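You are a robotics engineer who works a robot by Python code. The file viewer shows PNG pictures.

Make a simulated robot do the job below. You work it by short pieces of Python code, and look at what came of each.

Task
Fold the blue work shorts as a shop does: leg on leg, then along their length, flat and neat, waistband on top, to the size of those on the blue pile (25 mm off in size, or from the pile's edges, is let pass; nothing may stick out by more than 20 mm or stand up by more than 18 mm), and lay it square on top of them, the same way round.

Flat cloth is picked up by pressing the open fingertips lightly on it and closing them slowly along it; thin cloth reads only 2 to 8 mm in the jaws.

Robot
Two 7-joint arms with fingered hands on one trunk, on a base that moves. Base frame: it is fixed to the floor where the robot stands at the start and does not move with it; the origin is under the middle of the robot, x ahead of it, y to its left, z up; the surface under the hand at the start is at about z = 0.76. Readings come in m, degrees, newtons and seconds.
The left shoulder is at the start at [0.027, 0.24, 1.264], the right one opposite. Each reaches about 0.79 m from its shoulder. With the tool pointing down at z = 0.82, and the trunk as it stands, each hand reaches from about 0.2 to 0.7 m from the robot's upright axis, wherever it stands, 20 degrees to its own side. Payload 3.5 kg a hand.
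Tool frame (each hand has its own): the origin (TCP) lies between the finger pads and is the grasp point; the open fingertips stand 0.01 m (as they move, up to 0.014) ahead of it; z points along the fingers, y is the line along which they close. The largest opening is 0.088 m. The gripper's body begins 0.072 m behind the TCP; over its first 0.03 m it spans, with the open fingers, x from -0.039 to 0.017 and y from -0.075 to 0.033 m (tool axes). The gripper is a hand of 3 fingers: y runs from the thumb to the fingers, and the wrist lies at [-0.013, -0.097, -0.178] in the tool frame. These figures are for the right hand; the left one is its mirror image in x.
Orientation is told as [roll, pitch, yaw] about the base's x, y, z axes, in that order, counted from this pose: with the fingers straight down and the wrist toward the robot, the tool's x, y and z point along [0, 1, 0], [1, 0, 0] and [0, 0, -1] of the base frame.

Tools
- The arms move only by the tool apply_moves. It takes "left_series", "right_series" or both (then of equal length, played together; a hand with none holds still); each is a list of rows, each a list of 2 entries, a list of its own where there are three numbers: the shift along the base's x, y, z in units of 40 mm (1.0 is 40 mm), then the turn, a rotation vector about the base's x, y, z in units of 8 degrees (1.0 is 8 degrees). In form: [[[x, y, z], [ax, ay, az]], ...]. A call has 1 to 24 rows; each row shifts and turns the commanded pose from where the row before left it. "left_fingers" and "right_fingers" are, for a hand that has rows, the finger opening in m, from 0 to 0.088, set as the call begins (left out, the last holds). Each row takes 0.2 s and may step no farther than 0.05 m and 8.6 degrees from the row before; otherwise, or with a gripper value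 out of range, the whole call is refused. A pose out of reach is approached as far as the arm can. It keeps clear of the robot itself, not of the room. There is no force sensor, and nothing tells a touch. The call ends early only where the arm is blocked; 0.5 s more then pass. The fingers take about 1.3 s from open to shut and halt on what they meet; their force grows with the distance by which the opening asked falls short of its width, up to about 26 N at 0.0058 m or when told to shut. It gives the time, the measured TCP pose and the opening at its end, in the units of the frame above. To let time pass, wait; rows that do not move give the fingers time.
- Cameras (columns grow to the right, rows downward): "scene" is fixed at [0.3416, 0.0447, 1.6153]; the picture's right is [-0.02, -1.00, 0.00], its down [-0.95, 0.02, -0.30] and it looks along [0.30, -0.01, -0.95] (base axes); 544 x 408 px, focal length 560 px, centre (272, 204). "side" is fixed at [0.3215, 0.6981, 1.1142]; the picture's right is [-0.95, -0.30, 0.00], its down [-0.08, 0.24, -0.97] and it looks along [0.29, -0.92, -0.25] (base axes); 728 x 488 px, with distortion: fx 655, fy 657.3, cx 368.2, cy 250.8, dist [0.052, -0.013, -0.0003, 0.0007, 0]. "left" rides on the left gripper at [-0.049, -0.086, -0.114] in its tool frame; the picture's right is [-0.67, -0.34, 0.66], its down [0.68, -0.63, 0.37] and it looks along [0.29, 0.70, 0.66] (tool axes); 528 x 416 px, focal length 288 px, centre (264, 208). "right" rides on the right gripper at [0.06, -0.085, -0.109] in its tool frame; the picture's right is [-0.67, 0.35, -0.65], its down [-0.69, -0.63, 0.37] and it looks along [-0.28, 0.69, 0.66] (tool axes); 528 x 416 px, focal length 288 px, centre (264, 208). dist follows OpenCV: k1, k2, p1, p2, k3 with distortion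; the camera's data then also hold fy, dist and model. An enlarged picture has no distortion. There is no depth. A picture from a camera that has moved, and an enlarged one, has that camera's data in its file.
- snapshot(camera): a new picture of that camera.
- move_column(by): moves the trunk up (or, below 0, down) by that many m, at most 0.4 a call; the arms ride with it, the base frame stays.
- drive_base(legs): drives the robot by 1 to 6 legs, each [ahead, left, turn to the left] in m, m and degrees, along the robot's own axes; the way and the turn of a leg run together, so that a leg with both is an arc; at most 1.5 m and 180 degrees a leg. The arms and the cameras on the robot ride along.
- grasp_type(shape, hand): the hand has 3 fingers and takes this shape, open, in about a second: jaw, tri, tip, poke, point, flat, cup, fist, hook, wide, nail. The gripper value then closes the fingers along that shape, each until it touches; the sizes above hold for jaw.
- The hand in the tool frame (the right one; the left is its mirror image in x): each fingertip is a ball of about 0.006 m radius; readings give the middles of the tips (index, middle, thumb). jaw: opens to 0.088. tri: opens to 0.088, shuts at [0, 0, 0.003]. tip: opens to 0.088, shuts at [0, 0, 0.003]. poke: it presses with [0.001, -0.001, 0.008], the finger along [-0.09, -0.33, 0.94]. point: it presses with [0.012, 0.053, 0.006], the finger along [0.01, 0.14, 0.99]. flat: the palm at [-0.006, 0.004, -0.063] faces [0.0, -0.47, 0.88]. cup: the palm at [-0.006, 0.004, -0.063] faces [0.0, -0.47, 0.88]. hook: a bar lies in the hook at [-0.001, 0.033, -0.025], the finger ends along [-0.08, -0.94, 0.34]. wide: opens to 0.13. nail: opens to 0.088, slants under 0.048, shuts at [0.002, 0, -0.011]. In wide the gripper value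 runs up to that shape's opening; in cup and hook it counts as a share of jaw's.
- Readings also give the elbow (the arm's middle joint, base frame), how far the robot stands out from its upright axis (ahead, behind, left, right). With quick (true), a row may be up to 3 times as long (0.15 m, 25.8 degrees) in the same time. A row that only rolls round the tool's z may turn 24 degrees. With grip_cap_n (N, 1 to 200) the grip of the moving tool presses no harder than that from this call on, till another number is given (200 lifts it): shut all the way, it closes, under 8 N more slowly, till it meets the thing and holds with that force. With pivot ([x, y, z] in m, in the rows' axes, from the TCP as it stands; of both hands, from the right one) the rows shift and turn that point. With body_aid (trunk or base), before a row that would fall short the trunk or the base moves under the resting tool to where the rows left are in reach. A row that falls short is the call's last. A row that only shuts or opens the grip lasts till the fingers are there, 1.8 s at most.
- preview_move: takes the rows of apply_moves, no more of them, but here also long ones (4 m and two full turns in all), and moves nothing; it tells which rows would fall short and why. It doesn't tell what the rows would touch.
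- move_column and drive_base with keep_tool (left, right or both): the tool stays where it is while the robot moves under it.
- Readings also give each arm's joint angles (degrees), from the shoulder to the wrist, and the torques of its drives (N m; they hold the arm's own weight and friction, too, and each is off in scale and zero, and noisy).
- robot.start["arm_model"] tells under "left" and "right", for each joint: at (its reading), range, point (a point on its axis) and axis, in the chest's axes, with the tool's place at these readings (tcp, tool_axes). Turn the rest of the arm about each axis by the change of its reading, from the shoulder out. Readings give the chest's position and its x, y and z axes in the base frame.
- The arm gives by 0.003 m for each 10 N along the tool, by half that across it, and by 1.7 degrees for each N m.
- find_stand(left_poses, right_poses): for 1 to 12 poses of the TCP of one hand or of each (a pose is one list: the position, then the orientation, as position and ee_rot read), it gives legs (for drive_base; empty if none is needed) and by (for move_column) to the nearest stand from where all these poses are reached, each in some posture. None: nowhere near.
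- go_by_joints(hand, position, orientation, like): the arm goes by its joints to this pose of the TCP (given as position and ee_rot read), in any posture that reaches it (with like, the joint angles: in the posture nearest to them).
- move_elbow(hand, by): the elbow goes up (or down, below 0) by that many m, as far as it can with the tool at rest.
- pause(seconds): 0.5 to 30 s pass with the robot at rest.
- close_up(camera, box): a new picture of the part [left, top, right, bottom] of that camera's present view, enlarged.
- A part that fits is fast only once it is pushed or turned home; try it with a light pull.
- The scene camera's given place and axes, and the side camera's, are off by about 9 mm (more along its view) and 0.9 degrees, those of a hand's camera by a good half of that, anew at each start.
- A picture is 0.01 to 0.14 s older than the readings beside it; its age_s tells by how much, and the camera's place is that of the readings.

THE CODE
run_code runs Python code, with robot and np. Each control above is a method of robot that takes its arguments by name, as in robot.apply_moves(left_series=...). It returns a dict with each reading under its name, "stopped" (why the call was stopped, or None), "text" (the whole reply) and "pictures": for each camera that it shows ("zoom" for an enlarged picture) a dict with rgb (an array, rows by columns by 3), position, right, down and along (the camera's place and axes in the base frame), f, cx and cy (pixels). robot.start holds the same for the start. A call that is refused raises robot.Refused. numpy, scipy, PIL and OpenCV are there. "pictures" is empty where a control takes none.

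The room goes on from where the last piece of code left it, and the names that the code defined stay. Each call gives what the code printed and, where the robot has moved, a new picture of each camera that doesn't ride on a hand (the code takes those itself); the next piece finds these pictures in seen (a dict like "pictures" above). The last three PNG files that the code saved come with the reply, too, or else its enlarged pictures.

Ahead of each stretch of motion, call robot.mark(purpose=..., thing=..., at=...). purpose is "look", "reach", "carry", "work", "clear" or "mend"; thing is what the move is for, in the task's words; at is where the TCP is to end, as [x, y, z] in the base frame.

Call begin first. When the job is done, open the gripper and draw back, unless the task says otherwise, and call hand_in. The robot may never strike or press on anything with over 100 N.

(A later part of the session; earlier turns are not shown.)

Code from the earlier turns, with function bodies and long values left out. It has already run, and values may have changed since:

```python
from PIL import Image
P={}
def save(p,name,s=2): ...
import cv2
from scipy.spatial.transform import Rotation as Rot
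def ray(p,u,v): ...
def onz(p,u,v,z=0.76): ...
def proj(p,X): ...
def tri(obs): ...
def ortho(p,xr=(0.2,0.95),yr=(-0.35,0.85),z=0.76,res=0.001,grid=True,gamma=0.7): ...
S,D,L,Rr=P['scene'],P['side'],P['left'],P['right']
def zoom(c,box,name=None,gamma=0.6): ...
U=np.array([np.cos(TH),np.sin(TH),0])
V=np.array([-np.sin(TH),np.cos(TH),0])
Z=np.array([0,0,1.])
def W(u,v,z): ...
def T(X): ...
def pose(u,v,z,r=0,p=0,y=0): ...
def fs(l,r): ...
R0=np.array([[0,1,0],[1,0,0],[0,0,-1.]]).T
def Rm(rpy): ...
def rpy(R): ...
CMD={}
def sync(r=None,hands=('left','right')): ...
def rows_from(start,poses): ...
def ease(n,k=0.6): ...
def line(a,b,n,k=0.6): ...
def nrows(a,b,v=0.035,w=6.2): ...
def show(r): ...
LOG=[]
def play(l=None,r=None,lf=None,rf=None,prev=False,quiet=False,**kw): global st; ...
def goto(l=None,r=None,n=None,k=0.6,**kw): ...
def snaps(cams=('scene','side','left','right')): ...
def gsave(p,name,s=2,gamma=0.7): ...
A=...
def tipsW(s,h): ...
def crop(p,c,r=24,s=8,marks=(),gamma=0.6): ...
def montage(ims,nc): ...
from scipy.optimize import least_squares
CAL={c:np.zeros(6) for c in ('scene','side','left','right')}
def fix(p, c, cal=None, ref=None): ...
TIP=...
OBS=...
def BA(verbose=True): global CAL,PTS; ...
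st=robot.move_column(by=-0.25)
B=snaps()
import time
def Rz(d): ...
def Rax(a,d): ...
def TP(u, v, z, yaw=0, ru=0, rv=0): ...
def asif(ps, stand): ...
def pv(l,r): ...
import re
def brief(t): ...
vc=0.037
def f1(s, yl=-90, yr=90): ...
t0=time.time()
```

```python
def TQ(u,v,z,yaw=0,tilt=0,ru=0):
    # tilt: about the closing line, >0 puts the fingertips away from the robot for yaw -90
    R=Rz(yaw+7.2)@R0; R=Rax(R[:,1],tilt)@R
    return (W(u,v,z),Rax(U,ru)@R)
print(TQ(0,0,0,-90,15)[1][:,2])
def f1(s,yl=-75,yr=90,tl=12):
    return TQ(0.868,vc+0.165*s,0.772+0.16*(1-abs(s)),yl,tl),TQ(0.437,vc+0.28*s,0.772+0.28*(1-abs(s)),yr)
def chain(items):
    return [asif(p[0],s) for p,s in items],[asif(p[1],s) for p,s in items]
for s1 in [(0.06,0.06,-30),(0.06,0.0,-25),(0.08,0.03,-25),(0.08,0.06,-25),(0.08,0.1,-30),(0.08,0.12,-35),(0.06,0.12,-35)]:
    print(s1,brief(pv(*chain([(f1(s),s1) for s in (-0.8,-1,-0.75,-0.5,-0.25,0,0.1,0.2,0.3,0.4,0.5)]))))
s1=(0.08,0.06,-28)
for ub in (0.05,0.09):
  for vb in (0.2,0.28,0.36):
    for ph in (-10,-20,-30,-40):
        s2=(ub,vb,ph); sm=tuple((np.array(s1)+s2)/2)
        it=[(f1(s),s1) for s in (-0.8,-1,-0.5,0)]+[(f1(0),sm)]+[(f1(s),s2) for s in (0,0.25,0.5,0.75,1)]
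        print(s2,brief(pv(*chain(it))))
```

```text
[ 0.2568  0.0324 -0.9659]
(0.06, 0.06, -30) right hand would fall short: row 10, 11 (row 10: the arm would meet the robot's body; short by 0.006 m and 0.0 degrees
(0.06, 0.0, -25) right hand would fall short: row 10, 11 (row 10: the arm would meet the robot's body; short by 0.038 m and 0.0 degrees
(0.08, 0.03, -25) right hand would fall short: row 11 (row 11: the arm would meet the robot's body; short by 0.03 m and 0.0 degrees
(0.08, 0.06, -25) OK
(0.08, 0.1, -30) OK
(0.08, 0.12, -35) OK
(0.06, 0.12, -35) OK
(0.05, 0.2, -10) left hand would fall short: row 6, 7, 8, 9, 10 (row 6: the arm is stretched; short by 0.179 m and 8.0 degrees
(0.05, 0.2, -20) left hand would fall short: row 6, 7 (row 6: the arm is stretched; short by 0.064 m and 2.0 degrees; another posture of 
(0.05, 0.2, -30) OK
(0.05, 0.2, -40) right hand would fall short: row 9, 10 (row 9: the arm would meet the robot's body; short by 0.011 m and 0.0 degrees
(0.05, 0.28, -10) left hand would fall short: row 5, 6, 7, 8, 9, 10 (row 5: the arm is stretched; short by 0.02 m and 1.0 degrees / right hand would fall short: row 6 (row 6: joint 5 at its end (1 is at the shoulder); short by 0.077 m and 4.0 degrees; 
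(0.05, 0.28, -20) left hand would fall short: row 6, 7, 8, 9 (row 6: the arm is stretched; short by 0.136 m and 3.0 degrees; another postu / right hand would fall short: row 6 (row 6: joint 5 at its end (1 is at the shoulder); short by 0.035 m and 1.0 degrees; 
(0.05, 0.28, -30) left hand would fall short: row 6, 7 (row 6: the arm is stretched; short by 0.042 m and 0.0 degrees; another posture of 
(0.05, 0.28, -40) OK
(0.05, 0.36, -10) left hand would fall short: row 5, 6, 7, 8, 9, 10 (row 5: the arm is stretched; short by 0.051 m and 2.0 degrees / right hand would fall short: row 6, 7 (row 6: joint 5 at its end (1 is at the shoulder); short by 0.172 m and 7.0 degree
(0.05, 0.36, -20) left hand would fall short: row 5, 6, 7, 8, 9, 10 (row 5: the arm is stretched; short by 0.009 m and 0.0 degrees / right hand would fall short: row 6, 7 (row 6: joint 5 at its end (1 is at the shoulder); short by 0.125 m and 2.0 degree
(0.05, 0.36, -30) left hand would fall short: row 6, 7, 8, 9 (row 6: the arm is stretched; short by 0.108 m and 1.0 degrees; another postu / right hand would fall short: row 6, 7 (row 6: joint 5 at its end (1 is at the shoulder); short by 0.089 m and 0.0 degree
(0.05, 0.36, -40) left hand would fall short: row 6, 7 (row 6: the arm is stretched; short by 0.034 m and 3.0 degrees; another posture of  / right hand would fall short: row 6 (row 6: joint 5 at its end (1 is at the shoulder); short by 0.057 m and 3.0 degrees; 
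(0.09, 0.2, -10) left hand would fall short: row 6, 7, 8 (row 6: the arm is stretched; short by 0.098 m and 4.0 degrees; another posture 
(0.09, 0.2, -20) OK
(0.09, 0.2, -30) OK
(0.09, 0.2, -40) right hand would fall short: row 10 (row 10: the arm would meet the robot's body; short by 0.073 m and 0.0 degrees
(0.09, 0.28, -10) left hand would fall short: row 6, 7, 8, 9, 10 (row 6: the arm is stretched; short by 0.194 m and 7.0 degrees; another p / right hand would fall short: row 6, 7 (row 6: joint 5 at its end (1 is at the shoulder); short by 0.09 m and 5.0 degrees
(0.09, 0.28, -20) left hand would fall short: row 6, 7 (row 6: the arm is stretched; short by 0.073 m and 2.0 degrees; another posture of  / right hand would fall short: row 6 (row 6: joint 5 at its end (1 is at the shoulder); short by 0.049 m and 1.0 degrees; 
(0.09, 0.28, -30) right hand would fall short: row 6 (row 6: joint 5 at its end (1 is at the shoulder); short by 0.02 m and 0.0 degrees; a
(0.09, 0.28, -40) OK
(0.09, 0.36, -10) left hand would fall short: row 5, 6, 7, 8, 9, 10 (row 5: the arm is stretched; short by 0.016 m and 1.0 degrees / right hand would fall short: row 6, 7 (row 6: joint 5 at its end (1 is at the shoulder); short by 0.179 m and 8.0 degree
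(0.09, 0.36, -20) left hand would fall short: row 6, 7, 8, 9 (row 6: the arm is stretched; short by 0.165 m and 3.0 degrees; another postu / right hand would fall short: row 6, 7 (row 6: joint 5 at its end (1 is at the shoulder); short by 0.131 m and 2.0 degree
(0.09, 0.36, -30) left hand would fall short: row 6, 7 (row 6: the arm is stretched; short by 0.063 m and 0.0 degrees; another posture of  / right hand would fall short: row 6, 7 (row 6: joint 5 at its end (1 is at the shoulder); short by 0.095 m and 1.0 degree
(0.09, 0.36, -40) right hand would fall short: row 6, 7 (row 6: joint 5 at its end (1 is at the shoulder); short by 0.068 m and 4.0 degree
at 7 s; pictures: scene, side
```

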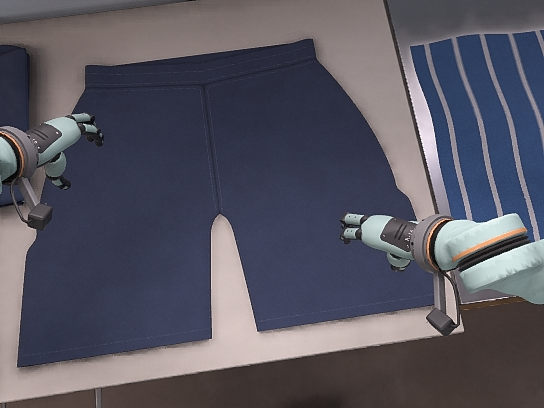

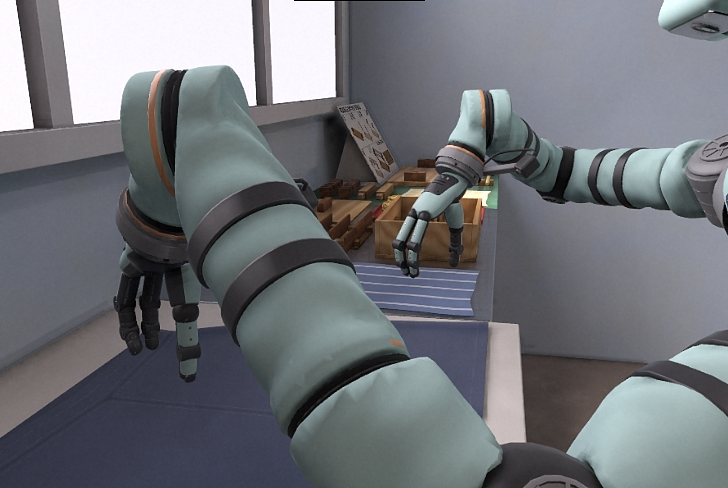

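```python
for ub in (0.06,0.09,0.11):
  for vb in (0.09,0.13,0.17):
    for ph in (-22,-28,-34):
        s1=(ub,vb,ph)
        print(s1,brief(pv(*chain([(f1(s),s1) for s in (-0.8,-1.1,-0.75,-0.5,-0.25,0,0.25,0.5,0.75,1.08)]))))
```

```text
(0.06, 0.09, -22) left hand would fall short: row 1, 2, 3 (row 1: the arm is stretched; short by 0.018 m and 2.0 degrees; another posture  / right hand would fall short: row 10 (row 10: the arm would meet the robot's body; short by 0.108 m and 0.0 degrees
(0.06, 0.09, -28) left hand would fall short: row 2, 3 (row 2: the arm is stretched; short by 0.035 m and 0.0 degrees; another posture of  / right hand would fall short: row 9, 10 (row 9: the arm would meet the robot's body; short by 0.053 m and 0.0 degrees
(0.06, 0.09, -34) right hand would fall short: row 8, 9, 10 (row 8: the arm would meet the robot's body; short by 0.042 m and 0.0 degrees
(0.06, 0.13, -22) left hand would fall short: row 1, 2, 3, 4, 5 (row 1: the arm is stretched; short by 0.042 m and 4.0 degrees; another po / right hand would fall short: row 10 (row 10: the arm would meet the robot's body; short by 0.044 m and 0.0 degrees
(0.06, 0.13, -28) left hand would fall short: row 1, 2, 3 (row 1: the arm is stretched; short by 0.008 m and 1.0 degrees; another posture  / right hand would fall short: row 10 (row 10: the arm would meet the robot's body; short by 0.109 m and 0.0 degrees
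(0.06, 0.13, -34) left hand would fall short: row 2 (row 2: the arm is stretched; short by 0.022 m and 0.0 degrees; another posture of the / right hand would fall short: row 9, 10 (row 9: the arm would meet the robot's body; short by 0.054 m and 0.0 degrees
(0.06, 0.17, -22) left hand would fall short: row 1, 2, 3, 4, 5, 6 (row 1: the arm is stretched; short by 0.07 m and 6.0 degrees; another 
(0.06, 0.17, -28) left hand would fall short: row 1, 2, 3, 4 (row 1: the arm is stretched; short by 0.035 m and 3.0 degrees; another postu / right hand would fall short: row 10 (row 10: the arm would meet the robot's body; short by 0.041 m and 0.0 degrees
(0.06, 0.17, -34) left hand would fall short: row 2, 3 (row 2: the arm is stretched; short by 0.069 m and 0.0 degrees; another posture of  / right hand would fall short: row 10 (row 10: the arm would meet the robot's body; short by 0.109 m and 0.0 degrees
(0.09, 0.09, -22) left hand would fall short: row 2, 3 (row 2: the arm is stretched; short by 0.032 m and 0.0 degrees; another posture of  / right hand would fall short: row 10 (row 10: the arm would meet the robot's body; short by 0.098 m and 0.0 degrees
(0.09, 0.09, -28) right hand would fall short: row 9, 10 (row 9: the arm would meet the robot's body; short by 0.042 m and 0.0 degrees
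(0.09, 0.09, -34) right hand would fall short: row 8, 9, 10 (row 8: the arm would meet the robot's body; short by 0.02 m and 0.0 degrees
(0.09, 0.13, -22) left hand would fall short: row 1, 2, 3 (row 1: the arm is stretched; short by 0.008 m and 1.0 degrees; another posture  / right hand would fall short: row 10 (row 10: the arm would meet the robot's body; short by 0.033 m and 0.0 degrees
(0.09, 0.13, -28) left hand would fall short: row 2 (row 2: the arm is stretched; short by 0.02 m and 0.0 degrees; another posture of the  / right hand would fall short: row 10 (row 10: the arm would meet the robot's body; short by 0.097 m and 0.0 degrees
(0.09, 0.13, -34) right hand would fall short: row 9, 10 (row 9: the arm would meet the robot's body; short by 0.037 m and 0.0 degrees
(0.09, 0.17, -22) left hand would fall short: row 1, 2, 3, 4 (row 1: the arm is stretched; short by 0.038 m and 3.0 degrees; another postu
(0.09, 0.17, -28) left hand would fall short: row 2, 3 (row 2: the arm is stretched; short by 0.07 m and 0.0 degrees; another posture of t / right hand would fall short: row 10 (row 10: the arm would meet the robot's body; short by 0.022 m and 0.0 degrees
(0.09, 0.17, -34) left hand would fall short: row 2 (row 2: the arm is stretched; short by 0.012 m and 0.0 degrees; another posture of the / right hand would fall short: row 10 (row 10: the arm would meet the robot's body; short by 0.086 m and 0.0 degrees
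(0.11, 0.09, -22) right hand would fall short: row 10 (row 10: the arm would meet the robot's body; short by 0.098 m and 0.0 degrees
(0.11, 0.09, -28) right hand would fall short: row 9, 10 (row 9: the arm would meet the robot's body; short by 0.036 m and 0.0 degrees
(0.11, 0.09, -34) right hand would fall short: row 8, 9, 10 (row 8: the arm would meet the robot's body; short by 0.011 m and 0.0 degrees
(0.11, 0.13, -22) left hand would fall short: row 2, 3 (row 2: the arm is stretched; short by 0.042 m and 0.0 degrees; another posture of  / right hand would fall short: row 10 (row 10: the arm would meet the robot's body; short by 0.03 m and 0.0 degrees
(0.11, 0.13, -28) right hand would fall short: row 10 (row 10: the arm would meet the robot's body; short by 0.097 m and 0.0 degrees
(0.11, 0.13, -34) right hand would fall short: row 9, 10 (row 9: the arm would meet the robot's body; short by 0.025 m and 0.0 degrees
(0.11, 0.17, -22) left hand would fall short: row 1, 2, 3 (row 1: the arm is stretched; short by 0.015 m and 1.0 degrees; another posture 
(0.11, 0.17, -28) left hand would fall short: row 2, 3 (row 2: the arm is stretched; short by 0.033 m and 0.0 degrees; another posture of  / right hand would fall short: row 10 (row 10: the arm would meet the robot's body; short by 0.02 m and 0.0 degrees
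(0.11, 0.17, -34) right hand would fall short: row 10 (row 10: the arm would meet the robot's body; short by 0.076 m and 0.0 degrees
at 7 s; pictures: scene, side
```

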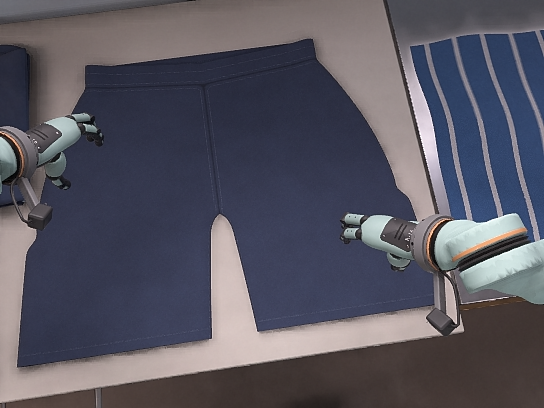

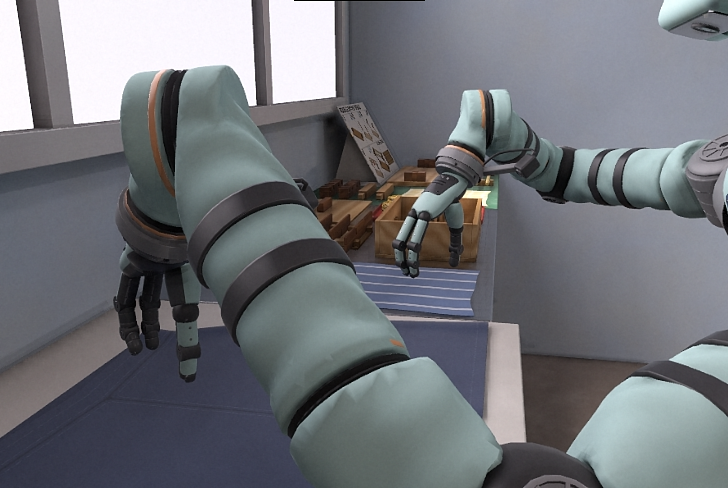

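```python
def leg_to(stand):
    bx,by,bh=st['robot x, y, heading']; b=W(stand[0],stand[1],0)
    d=(Rz(-bh)@(b-[bx,by,0]))[:2]; th=np.radians(stand[2]+7.2-bh)
    if abs(th)>1e-4:
        Vm=np.array([[np.sin(th),-(1-np.cos(th))],[1-np.cos(th),np.sin(th)]])/th; d=np.linalg.solve(Vm,d)
    return [float(d[0]),float(d[1]),float(np.degrees(th))]
def stand_now():
    bx,by,bh=st['robot x, y, heading']; t=T([bx,by,0]); return (round(t[0],4),round(t[1],4),round(bh-7.2,2))
s1=(0.08,0.05,-28)
print(brief(pv(*chain([(f1(s),s1) for s in (-0.8,-1.12,-0.75,-0.5,-0.25,0,0.15)]))))
lg=leg_to(s1); print(lg)
robot.mark(purpose='reach',thing='blue work shorts',at=[0.76,0.11,0.90])
st=robot.drive_base(legs=[lg]); LOG.append(st); show(st); sync(); print(stand_now())
C=snaps(); gsave(C['left'],'l.png'); gsave(C['right'],'r.png')
```

```text
OK
[0.06244087814806733, 0.0747739916391184, -20.8]
t 8.6 stopped None
left pos [0.7659, 0.1116, 0.9012] uvz [0.7738 0.0147 0.9012] rot [-0.2, 0.0, -50.7] w 0.0596 
   q [67.6, 63.2, -11.3, 95.2, 107.0, -106.5, 36.5] tau [10.8, 8.92, 5.62, 1.89, 0.12, 0.25, 0.11] elbow [0.546, 0.373, 0.925] 
   tips [[-0.0049, 0.0348, 0.0033], [0.0091, 0.0356, 0.003], [-0.0001, -0.037, 0.0022]]
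right pos [0.5062, -0.2073, 0.8813] uvz [ 0.4762 -0.2691  0.8813] rot [0.2, 0.1, 34.4] w 0.0604 
   q [79.9, 64.3, -36.3, 124.4, 108.6, -90.4, 46.9] tau [10.2, 6.12, 5.83, 0.49, -0.05, 0.32, 0.06] elbow [0.253, -0.474, 0.96] 
   tips [[0.0046, 0.0356, 0.0022], [-0.0092, 0.0364, 0.0025], [0.0002, -0.0365, 0.0027]]
base [0.0764, 0.0587, -20.5] chest [0.1494, 0.0356, 0.9946] [[0.8764, -0.3314, -0.3494], [0.3535, 0.9354, -0.0006], [0.327, -0.123, 0.937]] out [0.69, 0.24, 0.53, 0.51] [-0.088, 0.366]
(np.float64(0.0832), np.float64(0.0487), -27.7)
at 9 s; pictures: scene, side, l.png, r.png
```

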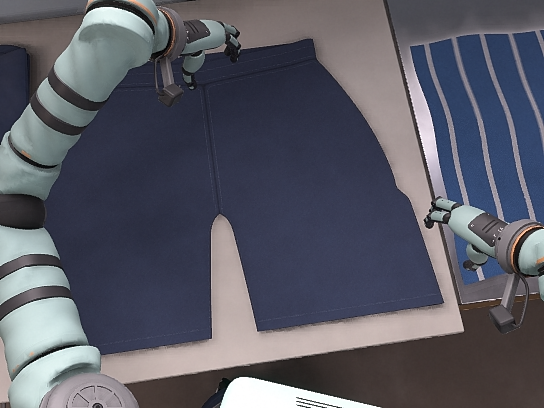

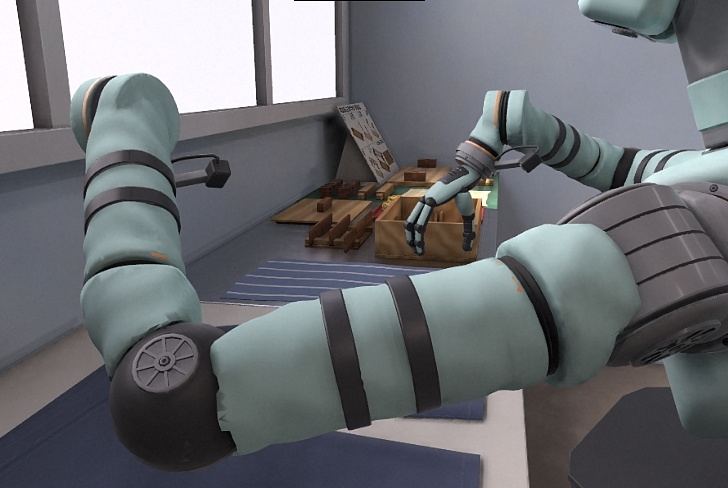

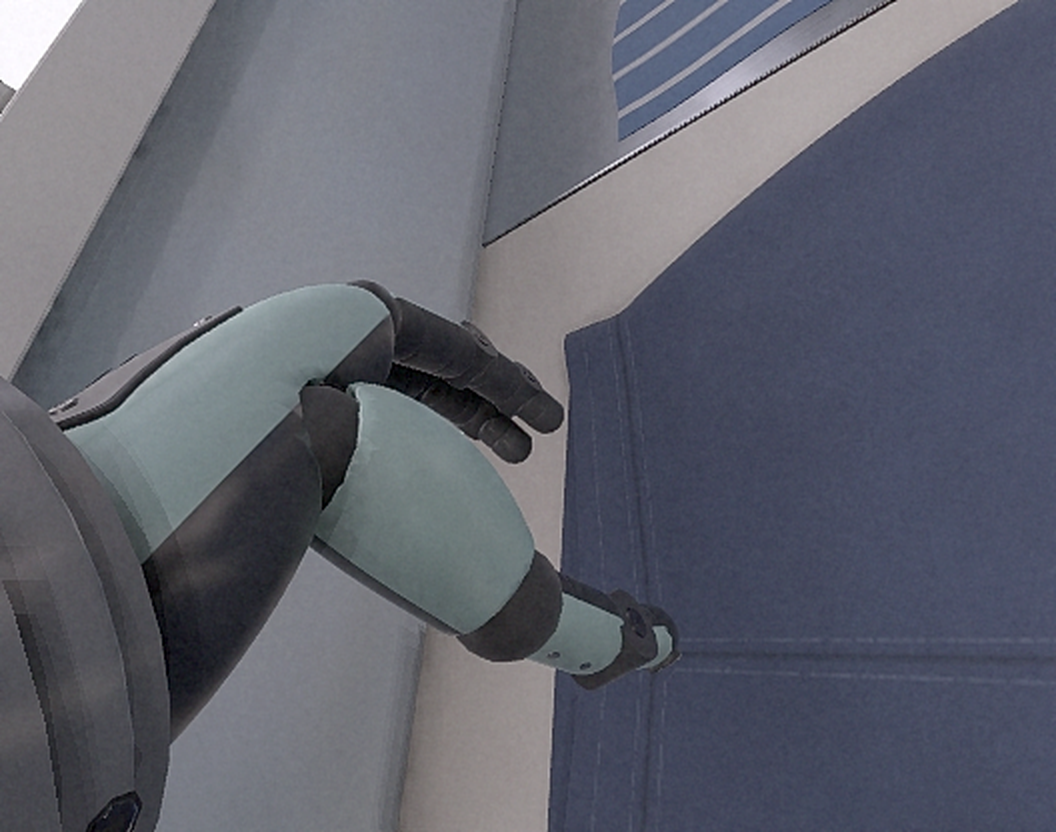

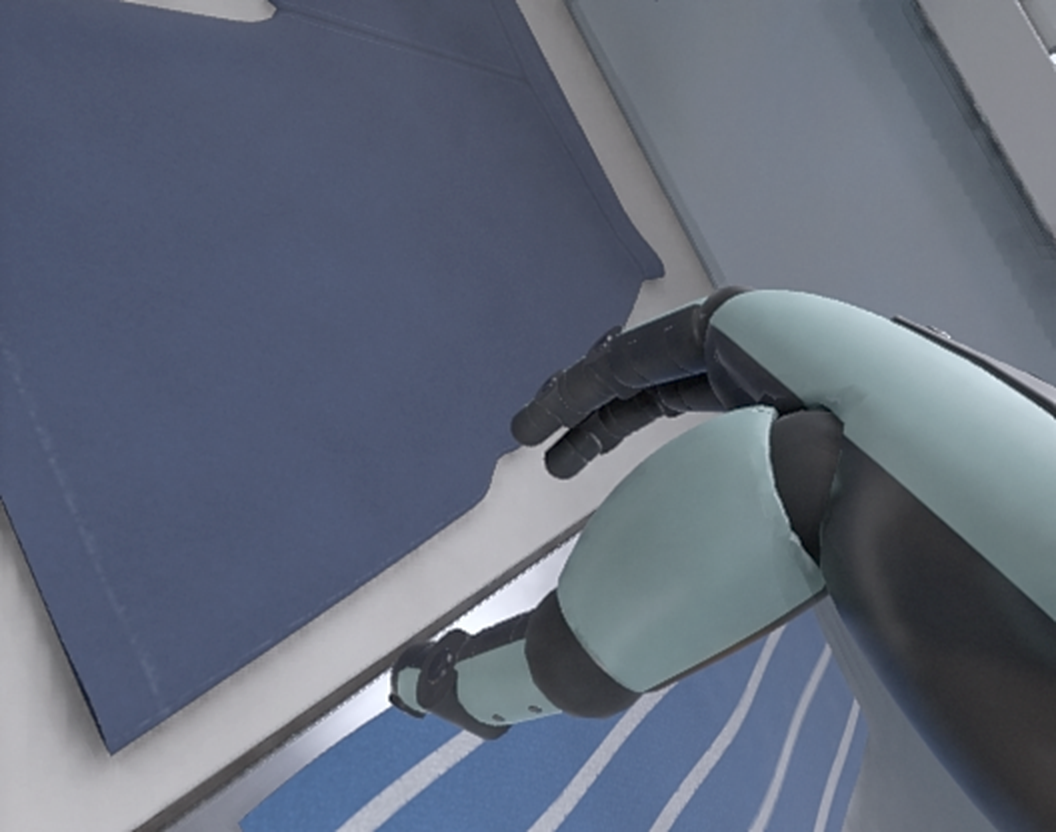

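```python
for nm,pi in (('P',P),('A',A),('B',B),('C',C)):
    for h in ('left','right'):
        s=pi['st']; R=Rm(s[h+'_ee_rot']); p=pi[h]
        print(nm,h,R.T@(p['position']-s[h+'_position']),R.T@p['along'],R.T@p['right'],p['age_s'],p['f'],p['cx'],p['cy'], proj(fix(p,h),tipsW(s,h)).round(1).tolist())
for nm,pi,c,n,uv in [('B',B,'left','wR',(304.5,33)),('B',B,'left','fly',(300,134.5)),('B',B,'left','crotch',(521,108.5)),('C',C,'left','wR',(282.5,167.5)),('C',C,'left','tFR',(241.5,123)),('B',B,'right','hRi',(45.5,96.5)),('B',B,'right','crotch',(233,127.5)),('C',C,'right','hRo',(56.5,376.5)),('C',C,'right','wR',(332,137)),('C',C,'right','crotch',(137,4))]:
    print(nm,c,n,proj(fix(pi[c],c),PTS[n]).round(1),uv)
C2=snaps(('left',)); gsave(C2['left'],'l.png')
```

```text
P left [-0.0486 -0.0855 -0.113 ] [0.2906 0.6968 0.6556] [-0.6712 -0.3399  0.6588] 0.03 288.2 264.0 208.0 [[267.1, 182.2], [252.2, 197.6], [345.0, 333.1]]
P right [ 0.0609 -0.0841 -0.1103] [-0.2852  0.6938  0.6613] [-0.6703  0.3488 -0.655 ] 0.038 288.2 264.0 208.0 [[277.2, 201.8], [289.9, 216.0], [207.8, 372.8]]
A left [-0.0503 -0.0851 -0.1134] [0.291  0.697  0.6554] [-0.6693 -0.3411  0.66  ] 0.041 288.2 264.0 208.0 [[275.4, 199.6], [259.2, 214.3], [327.0, 308.7]]
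A right [ 0.06   -0.0838 -0.1097] [-0.2853  0.694   0.6611] [-0.6697  0.349  -0.6555] 0.049 288.2 264.0 208.0 [[269.7, 215.9], [285.2, 230.8], [218.4, 337.7]]
B left [-0.0527 -0.0839 -0.1146] [0.2911 0.6967 0.6556] [-0.6681 -0.3425  0.6606] 0.04 288.2 264.0 208.0 [[274.6, 204.2], [258.5, 218.7], [325.9, 314.4]]
B right [ 0.0589 -0.0833 -0.11  ] [-0.2859  0.6934  0.6614] [-0.6699  0.349  -0.6554] 0.049 288.2 264.0 208.0 [[267.7, 215.1], [283.3, 230.1], [215.4, 337.2]]
C left [-0.0568 -0.0855 -0.1184] [0.289  0.6988 0.6544] [-0.6682 -0.3423  0.6606] 0.047 288.2 264.0 208.0 [[273.2, 210.4], [257.5, 224.5], [322.0, 318.8]]
C right [ 0.0594 -0.0834 -0.1102] [-0.2864  0.6941  0.6606] [-0.6703  0.3475 -0.6558] 0.022 288.2 264.0 208.0 [[267.8, 215.9], [283.4, 230.8], [216.0, 337.8]]
B left wR [305.5  31.3] (304.5, 33)
B left fly [299.4 134.6] (300, 134.5)
B left crotch [519.7 107.6] (521, 108.5)
C left wR [282.4 166.8] (282.5, 167.5)
C left tFR [242.5 121.8] (241.5, 123)
B right hRi [47.5 96.6] (45.5, 96.5)
B right crotch [233.7 127.8] (233, 127.5)
C right hRo [ 61.1 374.3] (56.5, 376.5)
C right wR [332.7 136.9] (332, 137)
C right crotch [139.1   6.2] (137, 4)
at 9 s; pictures: l.png
```

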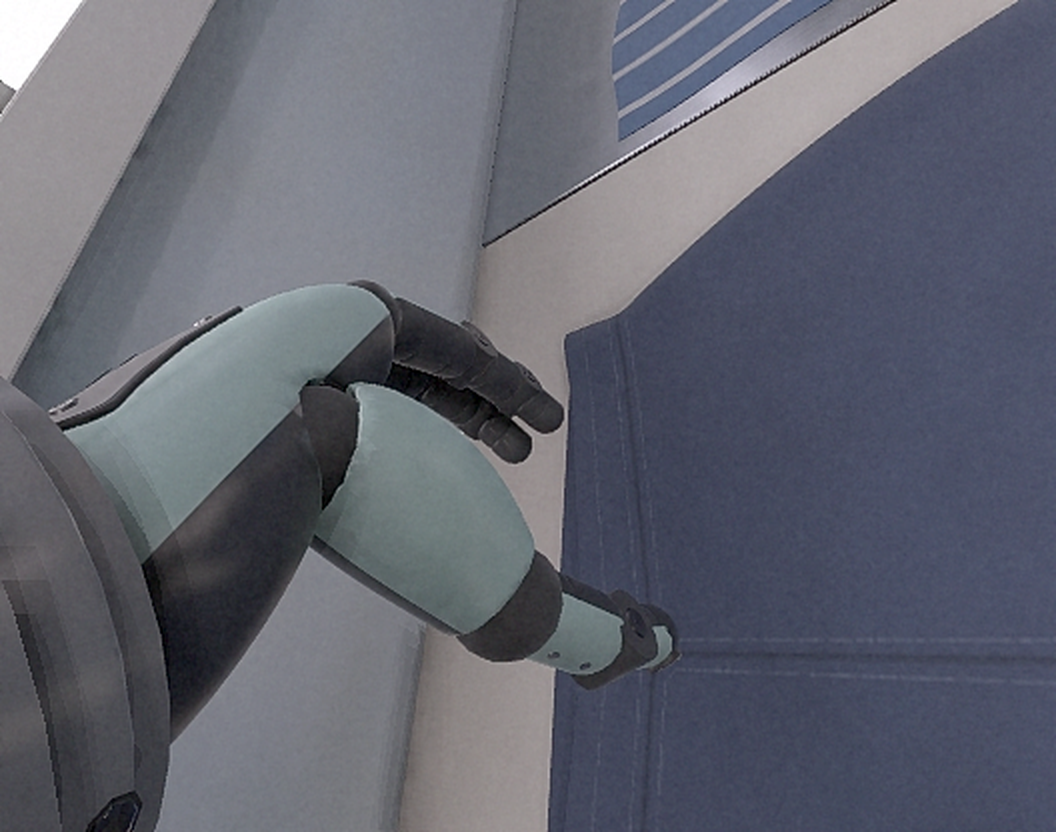

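```python
z1=zoom('side',(480,300,728,488),'z1.png',0.45); z2=zoom('scene',(150,330,400,408),'z2.png',0.45)
print(z1['f'],z1['cx'],z1['cy'],z2['f'],z2['cx'],z2['cy'],z2['along'],S['along'])
```

```text
1707.3 -241.5 -126.1 1219.6 265.5 -35.9 [ 0.2977 -0.0051 -0.9546] [ 0.2977 -0.0051 -0.9546]
at 9 s; pictures: z1.png, z2.png
```

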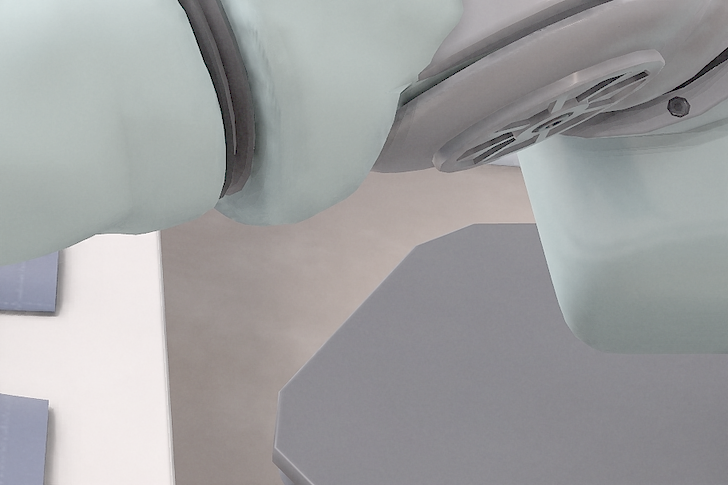

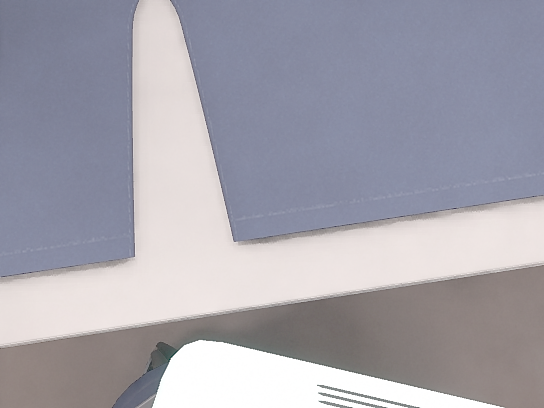

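```python
zf=fix(z1,'side'); bx,by,bh=st['robot x, y, heading']
for z in (0.62,0.66,0.68,0.70,0.72,0.74):
    print(z,[ (Rz(-bh)@(onz(zf,u,v,z)-[bx,by,0]))[:2].round(3).tolist() for u,v in [(274,458),(280,392),(415,247),(472,224)]])
# handle
print(tri([(fix(P['left'],'left'),441,388),(fix(S,'scene'),98.5,388)]))
for z in (0.64,0.68,0.72): print(z,[T(onz(fix(P['left'],'left'),u,v,z)) for u,v in [(441,388),(457,407),(462,416)]],T(onz(fix(S,'scene'),98.5,407,z)))
z3=zoom('scene',(0,340,140,408),'z3.png',0.5)
```

```text
0.62 [[0.276, -0.06], [0.298, -0.12], [0.297, -0.333], [0.279, -0.388]]
0.66 [[0.255, 0.0], [0.274, -0.055], [0.274, -0.251], [0.257, -0.301]]
0.68 [[0.244, 0.03], [0.263, -0.023], [0.262, -0.21], [0.246, -0.258]]
0.7 [[0.233, 0.06], [0.251, 0.01], [0.25, -0.169], [0.235, -0.215]]
0.72 [[0.222, 0.09], [0.239, 0.042], [0.239, -0.128], [0.224, -0.171]]
0.74 [[0.212, 0.12], [0.228, 0.075], [0.227, -0.086], [0.213, -0.128]]
(array([0.3315, 0.3127, 0.6778]), [array([1.8, 0.1]), array([-1.1, -0.5])])
0.64 [array([0.3732, 0.2792, 0.64  ]), array([0.3485, 0.2798, 0.64  ]), array([0.3391, 0.2827, 0.64  ])] [0.3385 0.2796 0.64  ]
0.68 [array([0.369 , 0.2698, 0.68  ]), array([0.3464, 0.2703, 0.68  ]), array([0.3377, 0.2729, 0.68  ])] [0.3385 0.2679 0.68  ]
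0.72 [array([0.3649, 0.2603, 0.72  ]), array([0.3442, 0.2608, 0.72  ]), array([0.3362, 0.2632, 0.72  ])] [0.3386 0.2563 0.72  ]
at 9 s; pictures: z3.png
```

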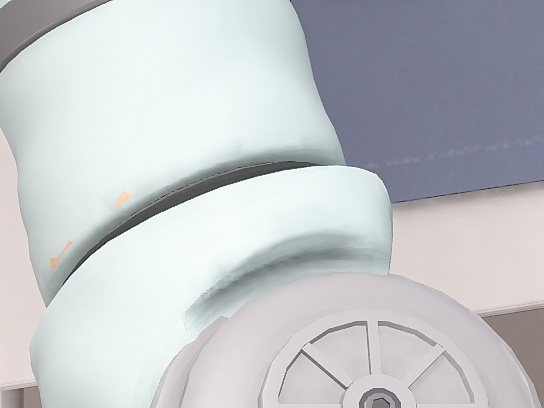

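```python
def tortho(p,ur=(0.33,1.0),vr=(-0.33,0.65),z=0.765,res=0.001,step=0.05,gamma=0.6,marks=(),lines=()):
    us=np.arange(ur[1],ur[0],-res)-res/2; vs=np.arange(vr[1],vr[0],-res)-res/2
    Vv,Uu=np.meshgrid(vs,us); X=Uu[...,None]*U+Vv[...,None]*V+z*Z
    uv=proj(p,X).astype(np.float32)-0.5
    im=cv2.remap(p['rgb'],uv[...,0],uv[...,1],cv2.INTER_CUBIC); im=(255*(im/255.)**gamma).astype(np.uint8)
    ov=im.copy(); px=lambda u,v:(int(round((vr[1]-v)/res)),int(round((ur[1]-u)/res)))
    for x in np.arange(np.ceil(ur[0]/step)*step,ur[1],step):
        r=px(x,0)[1]; cv2.line(ov,(0,r),(im.shape[1],r),(255,255,0),1)
    for y in np.arange(np.ceil(vr[0]/step)*step,vr[1],step):
        c=px(0,y)[0]; cv2.line(ov,(c,0),(c,im.shape[0]),(255,255,0),1)
    im=cv2.addWeighted(im,0.8,ov,0.2,0)
    for x in np.arange(np.ceil(ur[0]/step)*step,ur[1],step): cv2.putText(im,'%.2f'%x,(2,px(x,0)[1]-2),0,0.4,(255,0,0),1)
    for y in np.arange(np.ceil(vr[0]/step)*step,vr[1],step): cv2.putText(im,'%.2f'%y,(px(0,y)[0]+2,12),0,0.4,(255,0,0),1)
    for m in marks: cv2.drawMarker(im,px(m[0],m[1]),(0,255,0),cv2.MARKER_CROSS,10,1)
    for ln in lines: cv2.polylines(im,[np.array([px(a[0],a[1]) for a in ln])],True,(0,255,0),1)
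    return im
for n,pi,c,uv in [('wR',B,'left',(304.5,33)),('wR',C,'left',(282.5,167.5)),('tFR',C,'left',(241.5,123)),('fly',B,'left',(300,134.5)),('hRo',C,'right',(56.5,376.5)),('wR',C,'right',(332,137)),('hRi',B,'right',(45.5,96.5)),('hLi',B,'right',(49.5,34)),('crotch',B,'right',(233,127.5)),('crotch',B,'left',(521,108.5)),('wL',B,'right',(333,87.5))]:
    OBS[n].append((pi,c,*uv))
BA(False); print({n:T(x).round(4).tolist() for n,x in PTS.items()})
a=tortho(fix(C['right'],'right'),(0.38,0.54),(-0.32,-0.16),0.767,0.0003,0.02); b=tortho(fix(C['left'],'left'),(0.77,0.93),(-0.22,-0.06),0.767,0.0003,0.02)
Image.fromarray(np.hstack([a[:530,:530],b[:530,:530]])).save('o1.png')
Image.fromarray(tortho(fix(A['scene'],'scene'))).save('o2.png')
```

```text
scene [ 6.85    3.3838 -0.029 ] [-0.0037  0.2561  0.3046]
side [-2.1587 -1.8276  1.5924] [-0.2941 -0.4233  0.0188]
left [-0.8798  2.1489  0.3914] [-0.2027 -0.2241 -0.0875]
right [ 3.8803 -1.6713  6.8516] [-0.0141  0.0675  0.2485]
{'crotch': [0.5983, 0.0371, 0.7638], 'hLo': [0.4124, 0.3544, 0.7696], 'hLi': [0.4105, 0.0726, 0.764], 'hRi': [0.4096, 0.0039, 0.7651], 'hRo': [0.4089, -0.2776, 0.7687], 'wL': [0.8921, 0.2296, 0.7751], 'wR': [0.8896, -0.1601, 0.7699], 'fly': [0.8269, 0.0366, 0.7647], 'tNR': [0.364, -0.2999, 0.7613], 'tFR': [0.9971, -0.3058, 0.7605], 'pW': [0.8356, 0.5851, 0.7937], 'pF': [0.9244, 0.3242, 0.7929], 'pN': [0.6555, 0.327, 0.7914]}
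at 9 s; pictures: o1.png, o2.png
```

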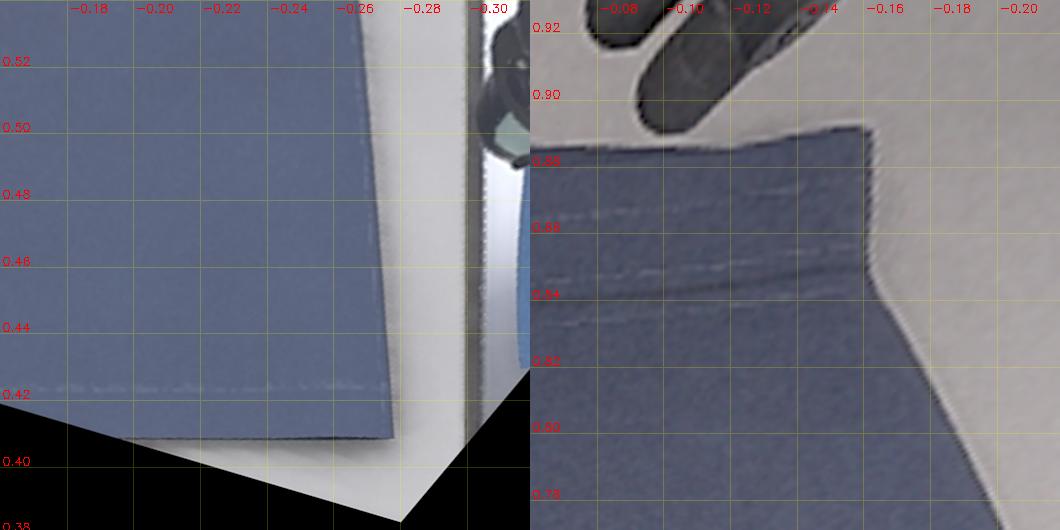

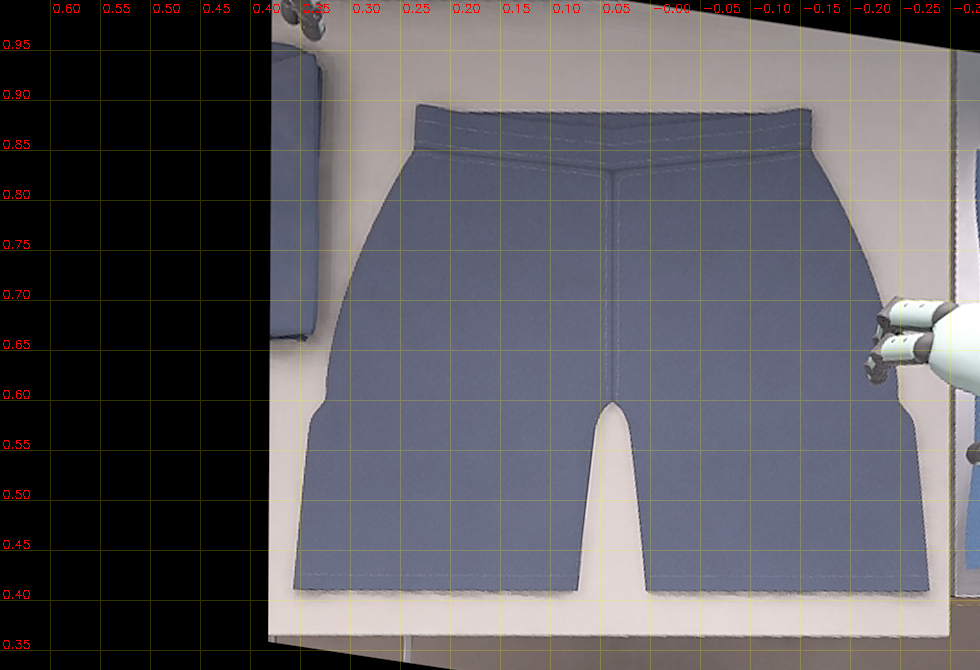

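```python
def TG(u,v,z,yaw,tilt=0,lean=0):
    # tilt about the closing line; lean about the tool's x (lean>0 lifts the index side)
    R=Rz(yaw+7.2)@R0; R=Rax(R[:,1],tilt)@R; R=Rax(R[:,0],-lean)@R
    return (W(u,v,z),R)
def arcto(a,b,n,hold=0.5,up=0.0,k=0.6):
    # sideways part and turn end early, the last part comes straight down
    rv=Rot.from_matrix(b[1]@a[1].T).as_rotvec(); out=[]
    for s in ease(n,k):
        sh=1-(1-s)**(1+hold); sz=s**(1+hold)
        p=a[0]+(b[0]-a[0])*np.array([sh,sh,sz])+Z*up*np.sin(np.pi*s)
        out.append((p,Rot.from_rotvec(rv*s).as_matrix()@a[1]))
    return out
gl=TG(0.862,-0.1445,0.792,-78,12,-2); gr=TG(0.437,-0.2575,0.792,90,0,2)
for g,h in ((gl,'left'),(gr,'right')):
    tp=np.array([[0.005,0.029,0.003],[-0.009,0.029,0.003],[0,-0.029,0.003]])*([-1,1,1] if h=='left' else 1)
    print(h,[T(g[0]+g[1]@t).round(4).tolist() for t in tp])
l=arcto(CMD['left'],gl,11); r=arcto(CMD['right'],gr,11)
q=play(l,r,prev=True)
if 'every row' in q['text']:
    robot.mark(purpose='reach',thing='blue work shorts',at=[float(x) for x in gr[0]])
    play(l,r,lf=0.046,rf=0.046)
    E=snaps(); gsave(E['left'],'l.png'); gsave(E['right'],'r.png')
```

```text
left [[0.864, -0.1736, 0.787], [0.8774, -0.1707, 0.7899], [0.8564, -0.116, 0.7901]]
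right [[0.432, -0.2284, 0.79], [0.446, -0.2284, 0.79], [0.437, -0.2864, 0.788]]
every row is in reach
left fingertips at the last pose, as now bent (base frame): [[0.881, -0.069, 0.787], [0.894, -0.066, 0.79], [0.861, 0.0, 0.792]]
right fingertips at the last pose, as now bent (base frame): [[0.456, -0.165, 0.791], [0.47, -0.164, 0.791], [0.47, -0.237, 0.788]]
t 11.8 stopped None
left pos [0.8728, -0.0349, 0.7929] uvz [ 0.8615 -0.144   0.7929] rot [12.2, 1.7, -70.3] w 0.0452 
   q [86.4, 33.2, -22.7, 47.1, 80.3, -83.2, -14.3] tau [15.25, 6.27, 3.37, 4.22, 0.16, 0.25, 0.11] elbow [0.576, 0.196, 0.919] 
   tips [[-0.0051, 0.0295, 0.0042], [0.0089, 0.0295, 0.0024], [0.0007, -0.0299, 0.0036]]
right pos [0.4653, -0.2011, 0.7923] uvz [ 0.4364 -0.2578  0.7923] rot [0.0, -2.3, 97.0] w 0.0452 
   q [67.2, 53.3, -34.4, 110.4, 138.5, -105.1, -19.9] tau [10.26, 6.41, 5.69, 2.03, 0.32, 0.41, 0.04] elbow [0.257, -0.45, 0.881] 
   tips [[0.0046, 0.0281, 0.0036], [-0.0101, 0.0302, 0.0026], [0.0001, -0.0304, 0.0029]]
base [0.0763, 0.0587, -20.5] chest [0.1491, 0.0349, 0.9945] [[0.8765, -0.3309, -0.3496], [0.3532, 0.9355, 0.0002], [0.327, -0.1236, 0.9369]] out [0.83, 0.24, 0.37, 0.49] [-0.088, 0.366]
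at 12 s; pictures: scene, side, l.png, r.png
```

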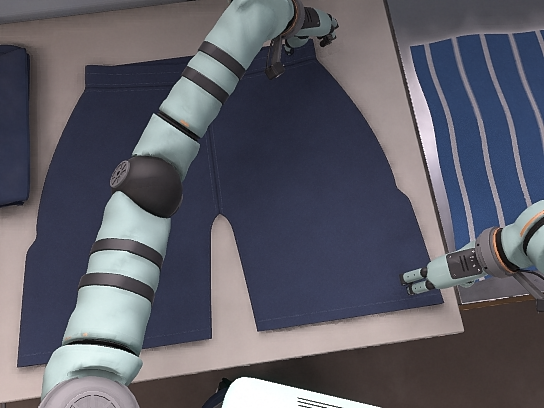

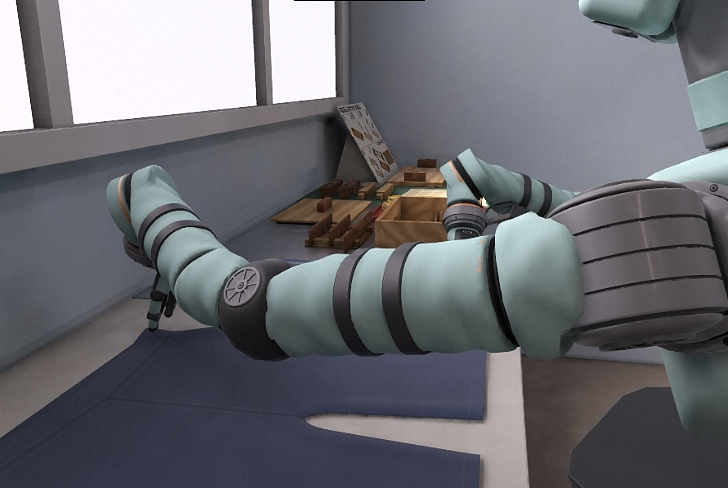

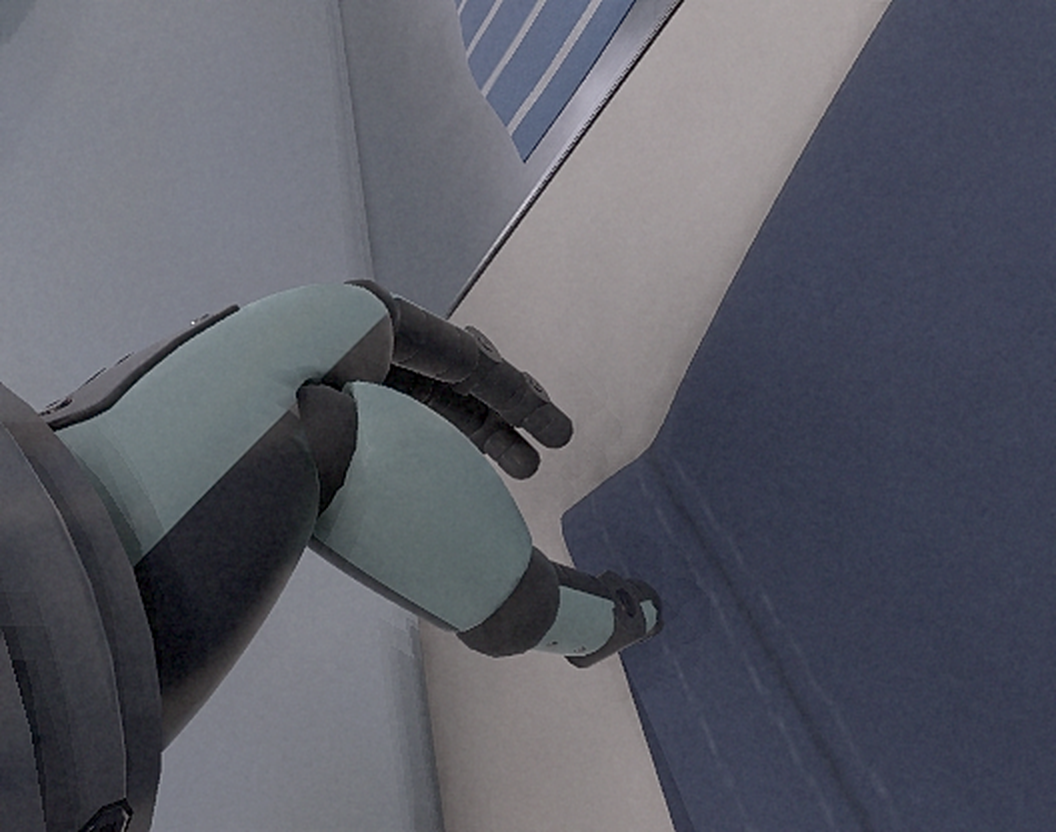

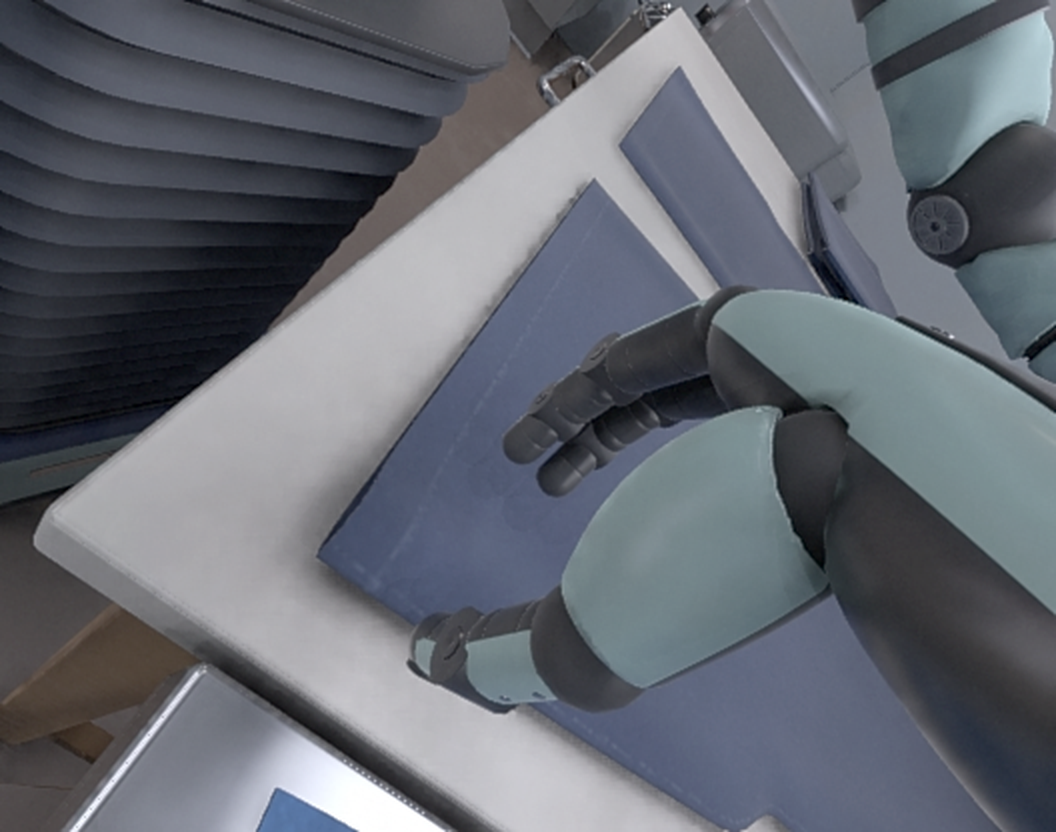

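```python
for h in ('left','right'): print(h,proj(fix(E[h],h),tipsW(st,h)).round(1).tolist())
TIP+=[(E,'left','left',0,275,212),(E,'left','left',1,259,228.5),(E,'right','right',0,263,221),(E,'right','right',1,279.5,237.5)]
for n,pi,c,uv in [('hRo',E,'right',(158.5,278)),('wR',E,'left',(281,257.5)),('tNR',E,'right',(25,253)),('hRi',E,'right',(297.5,89)),('hLi',E,'right',(310,73)),('hLo',E,'right',(340,32.5))]:
    print(n,proj(fix(pi[c],c),PTS[n]).round(1),uv); OBS[n].append((pi,c,*uv))
BA(False); print({n:T(x).round(4).tolist() for n,x in PTS.items()})
for h in ('left','right'): print(h,proj(fix(E[h],h),tipsW(st,h)).round(1).tolist(),[T(x).round(4).tolist() for x in tipsW(st,h)])
a=tortho(fix(E['right'],'right'),(0.36,0.52),(-0.32,-0.16),0.768,0.0003,0.02,marks=[T(x) for x in tipsW(st,'right')]); b=tortho(fix(E['left'],'left'),(0.77,0.93),(-0.22,-0.06),0.770,0.0003,0.02,marks=[T(x) for x in tipsW(st,'left')])
Image.fromarray(np.hstack([a[:530,:530],b[:530,:530]])).save('o1.png')
z1=zoom('right',(220,0,440,110),'z1.png')
for z in (0.66,0.68,0.70): print(z,[T(onz(fix(E['right'],'right'),u,v,z)).round(3).tolist() for u,v in [(277,51),(269,41),(288,29)]])
```

```text
left [[277.8, 217.6], [260.4, 231.9], [316.0, 309.0]]
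right [[258.1, 225.5], [277.9, 239.4], [216.6, 325.6]]
hRo [160.3 277.4] (158.5, 278)
wR [278.9 260.5] (281, 257.5)
tNR [ 25.1 256.4] (25, 253)
hRi [297.1  88.6] (297.5, 89)
hLi [308.9  73.3] (310, 73)
hLo [339.7  33.1] (340, 32.5)
scene [7.4483 2.2035 0.4248] [-0.1381  0.196   0.2554]
side [-1.9485 -2.7218  0.0085] [-0.4527 -0.4277 -0.011 ]
left [-0.1796  4.5061  0.7466] [-0.1519 -0.1892 -0.1803]
right [ 2.7009 -0.2799  7.904 ] [0.1104 0.0061 0.2269]
{'crotch': [0.598, 0.0376, 0.7618], 'hLo': [0.411, 0.3547, 0.7686], 'hLi': [0.4099, 0.0729, 0.7624], 'hRi': [0.4092, 0.0038, 0.7632], 'hRo': [0.4088, -0.2781, 0.7659], 'wL': [0.8915, 0.2306, 0.7732], 'wR': [0.8891, -0.1594, 0.768], 'fly': [0.8268, 0.0376, 0.763], 'tNR': [0.3633, -0.2996, 0.7598], 'tFR': [0.9975, -0.3052, 0.7583], 'pW': [0.8332, 0.585, 0.7926], 'pF': [0.9237, 0.3253, 0.7911], 'pN': [0.655, 0.3281, 0.7896]}
left [[276.5, 214.0], [259.1, 228.4], [314.3, 304.6]] [[0.8639, -0.1735, 0.7868], [0.8769, -0.1708, 0.7916], [0.8565, -0.1144, 0.7904]]
right [[260.5, 223.7], [280.3, 237.8], [219.3, 324.0]] [[0.4319, -0.2296, 0.7898], [0.4466, -0.2276, 0.7909], [0.4362, -0.2881, 0.7882]]
0.66 [[0.349, 0.313, 0.66], [0.324, 0.313, 0.66], [0.325, 0.465, 0.66]]
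0.68 [[0.352, 0.258, 0.68], [0.329, 0.258, 0.68], [0.33, 0.397, 0.68]]
0.7 [[0.354, 0.203, 0.7], [0.334, 0.202, 0.7], [0.334, 0.329, 0.7]]
at 12 s; pictures: o1.png, z1.png
```

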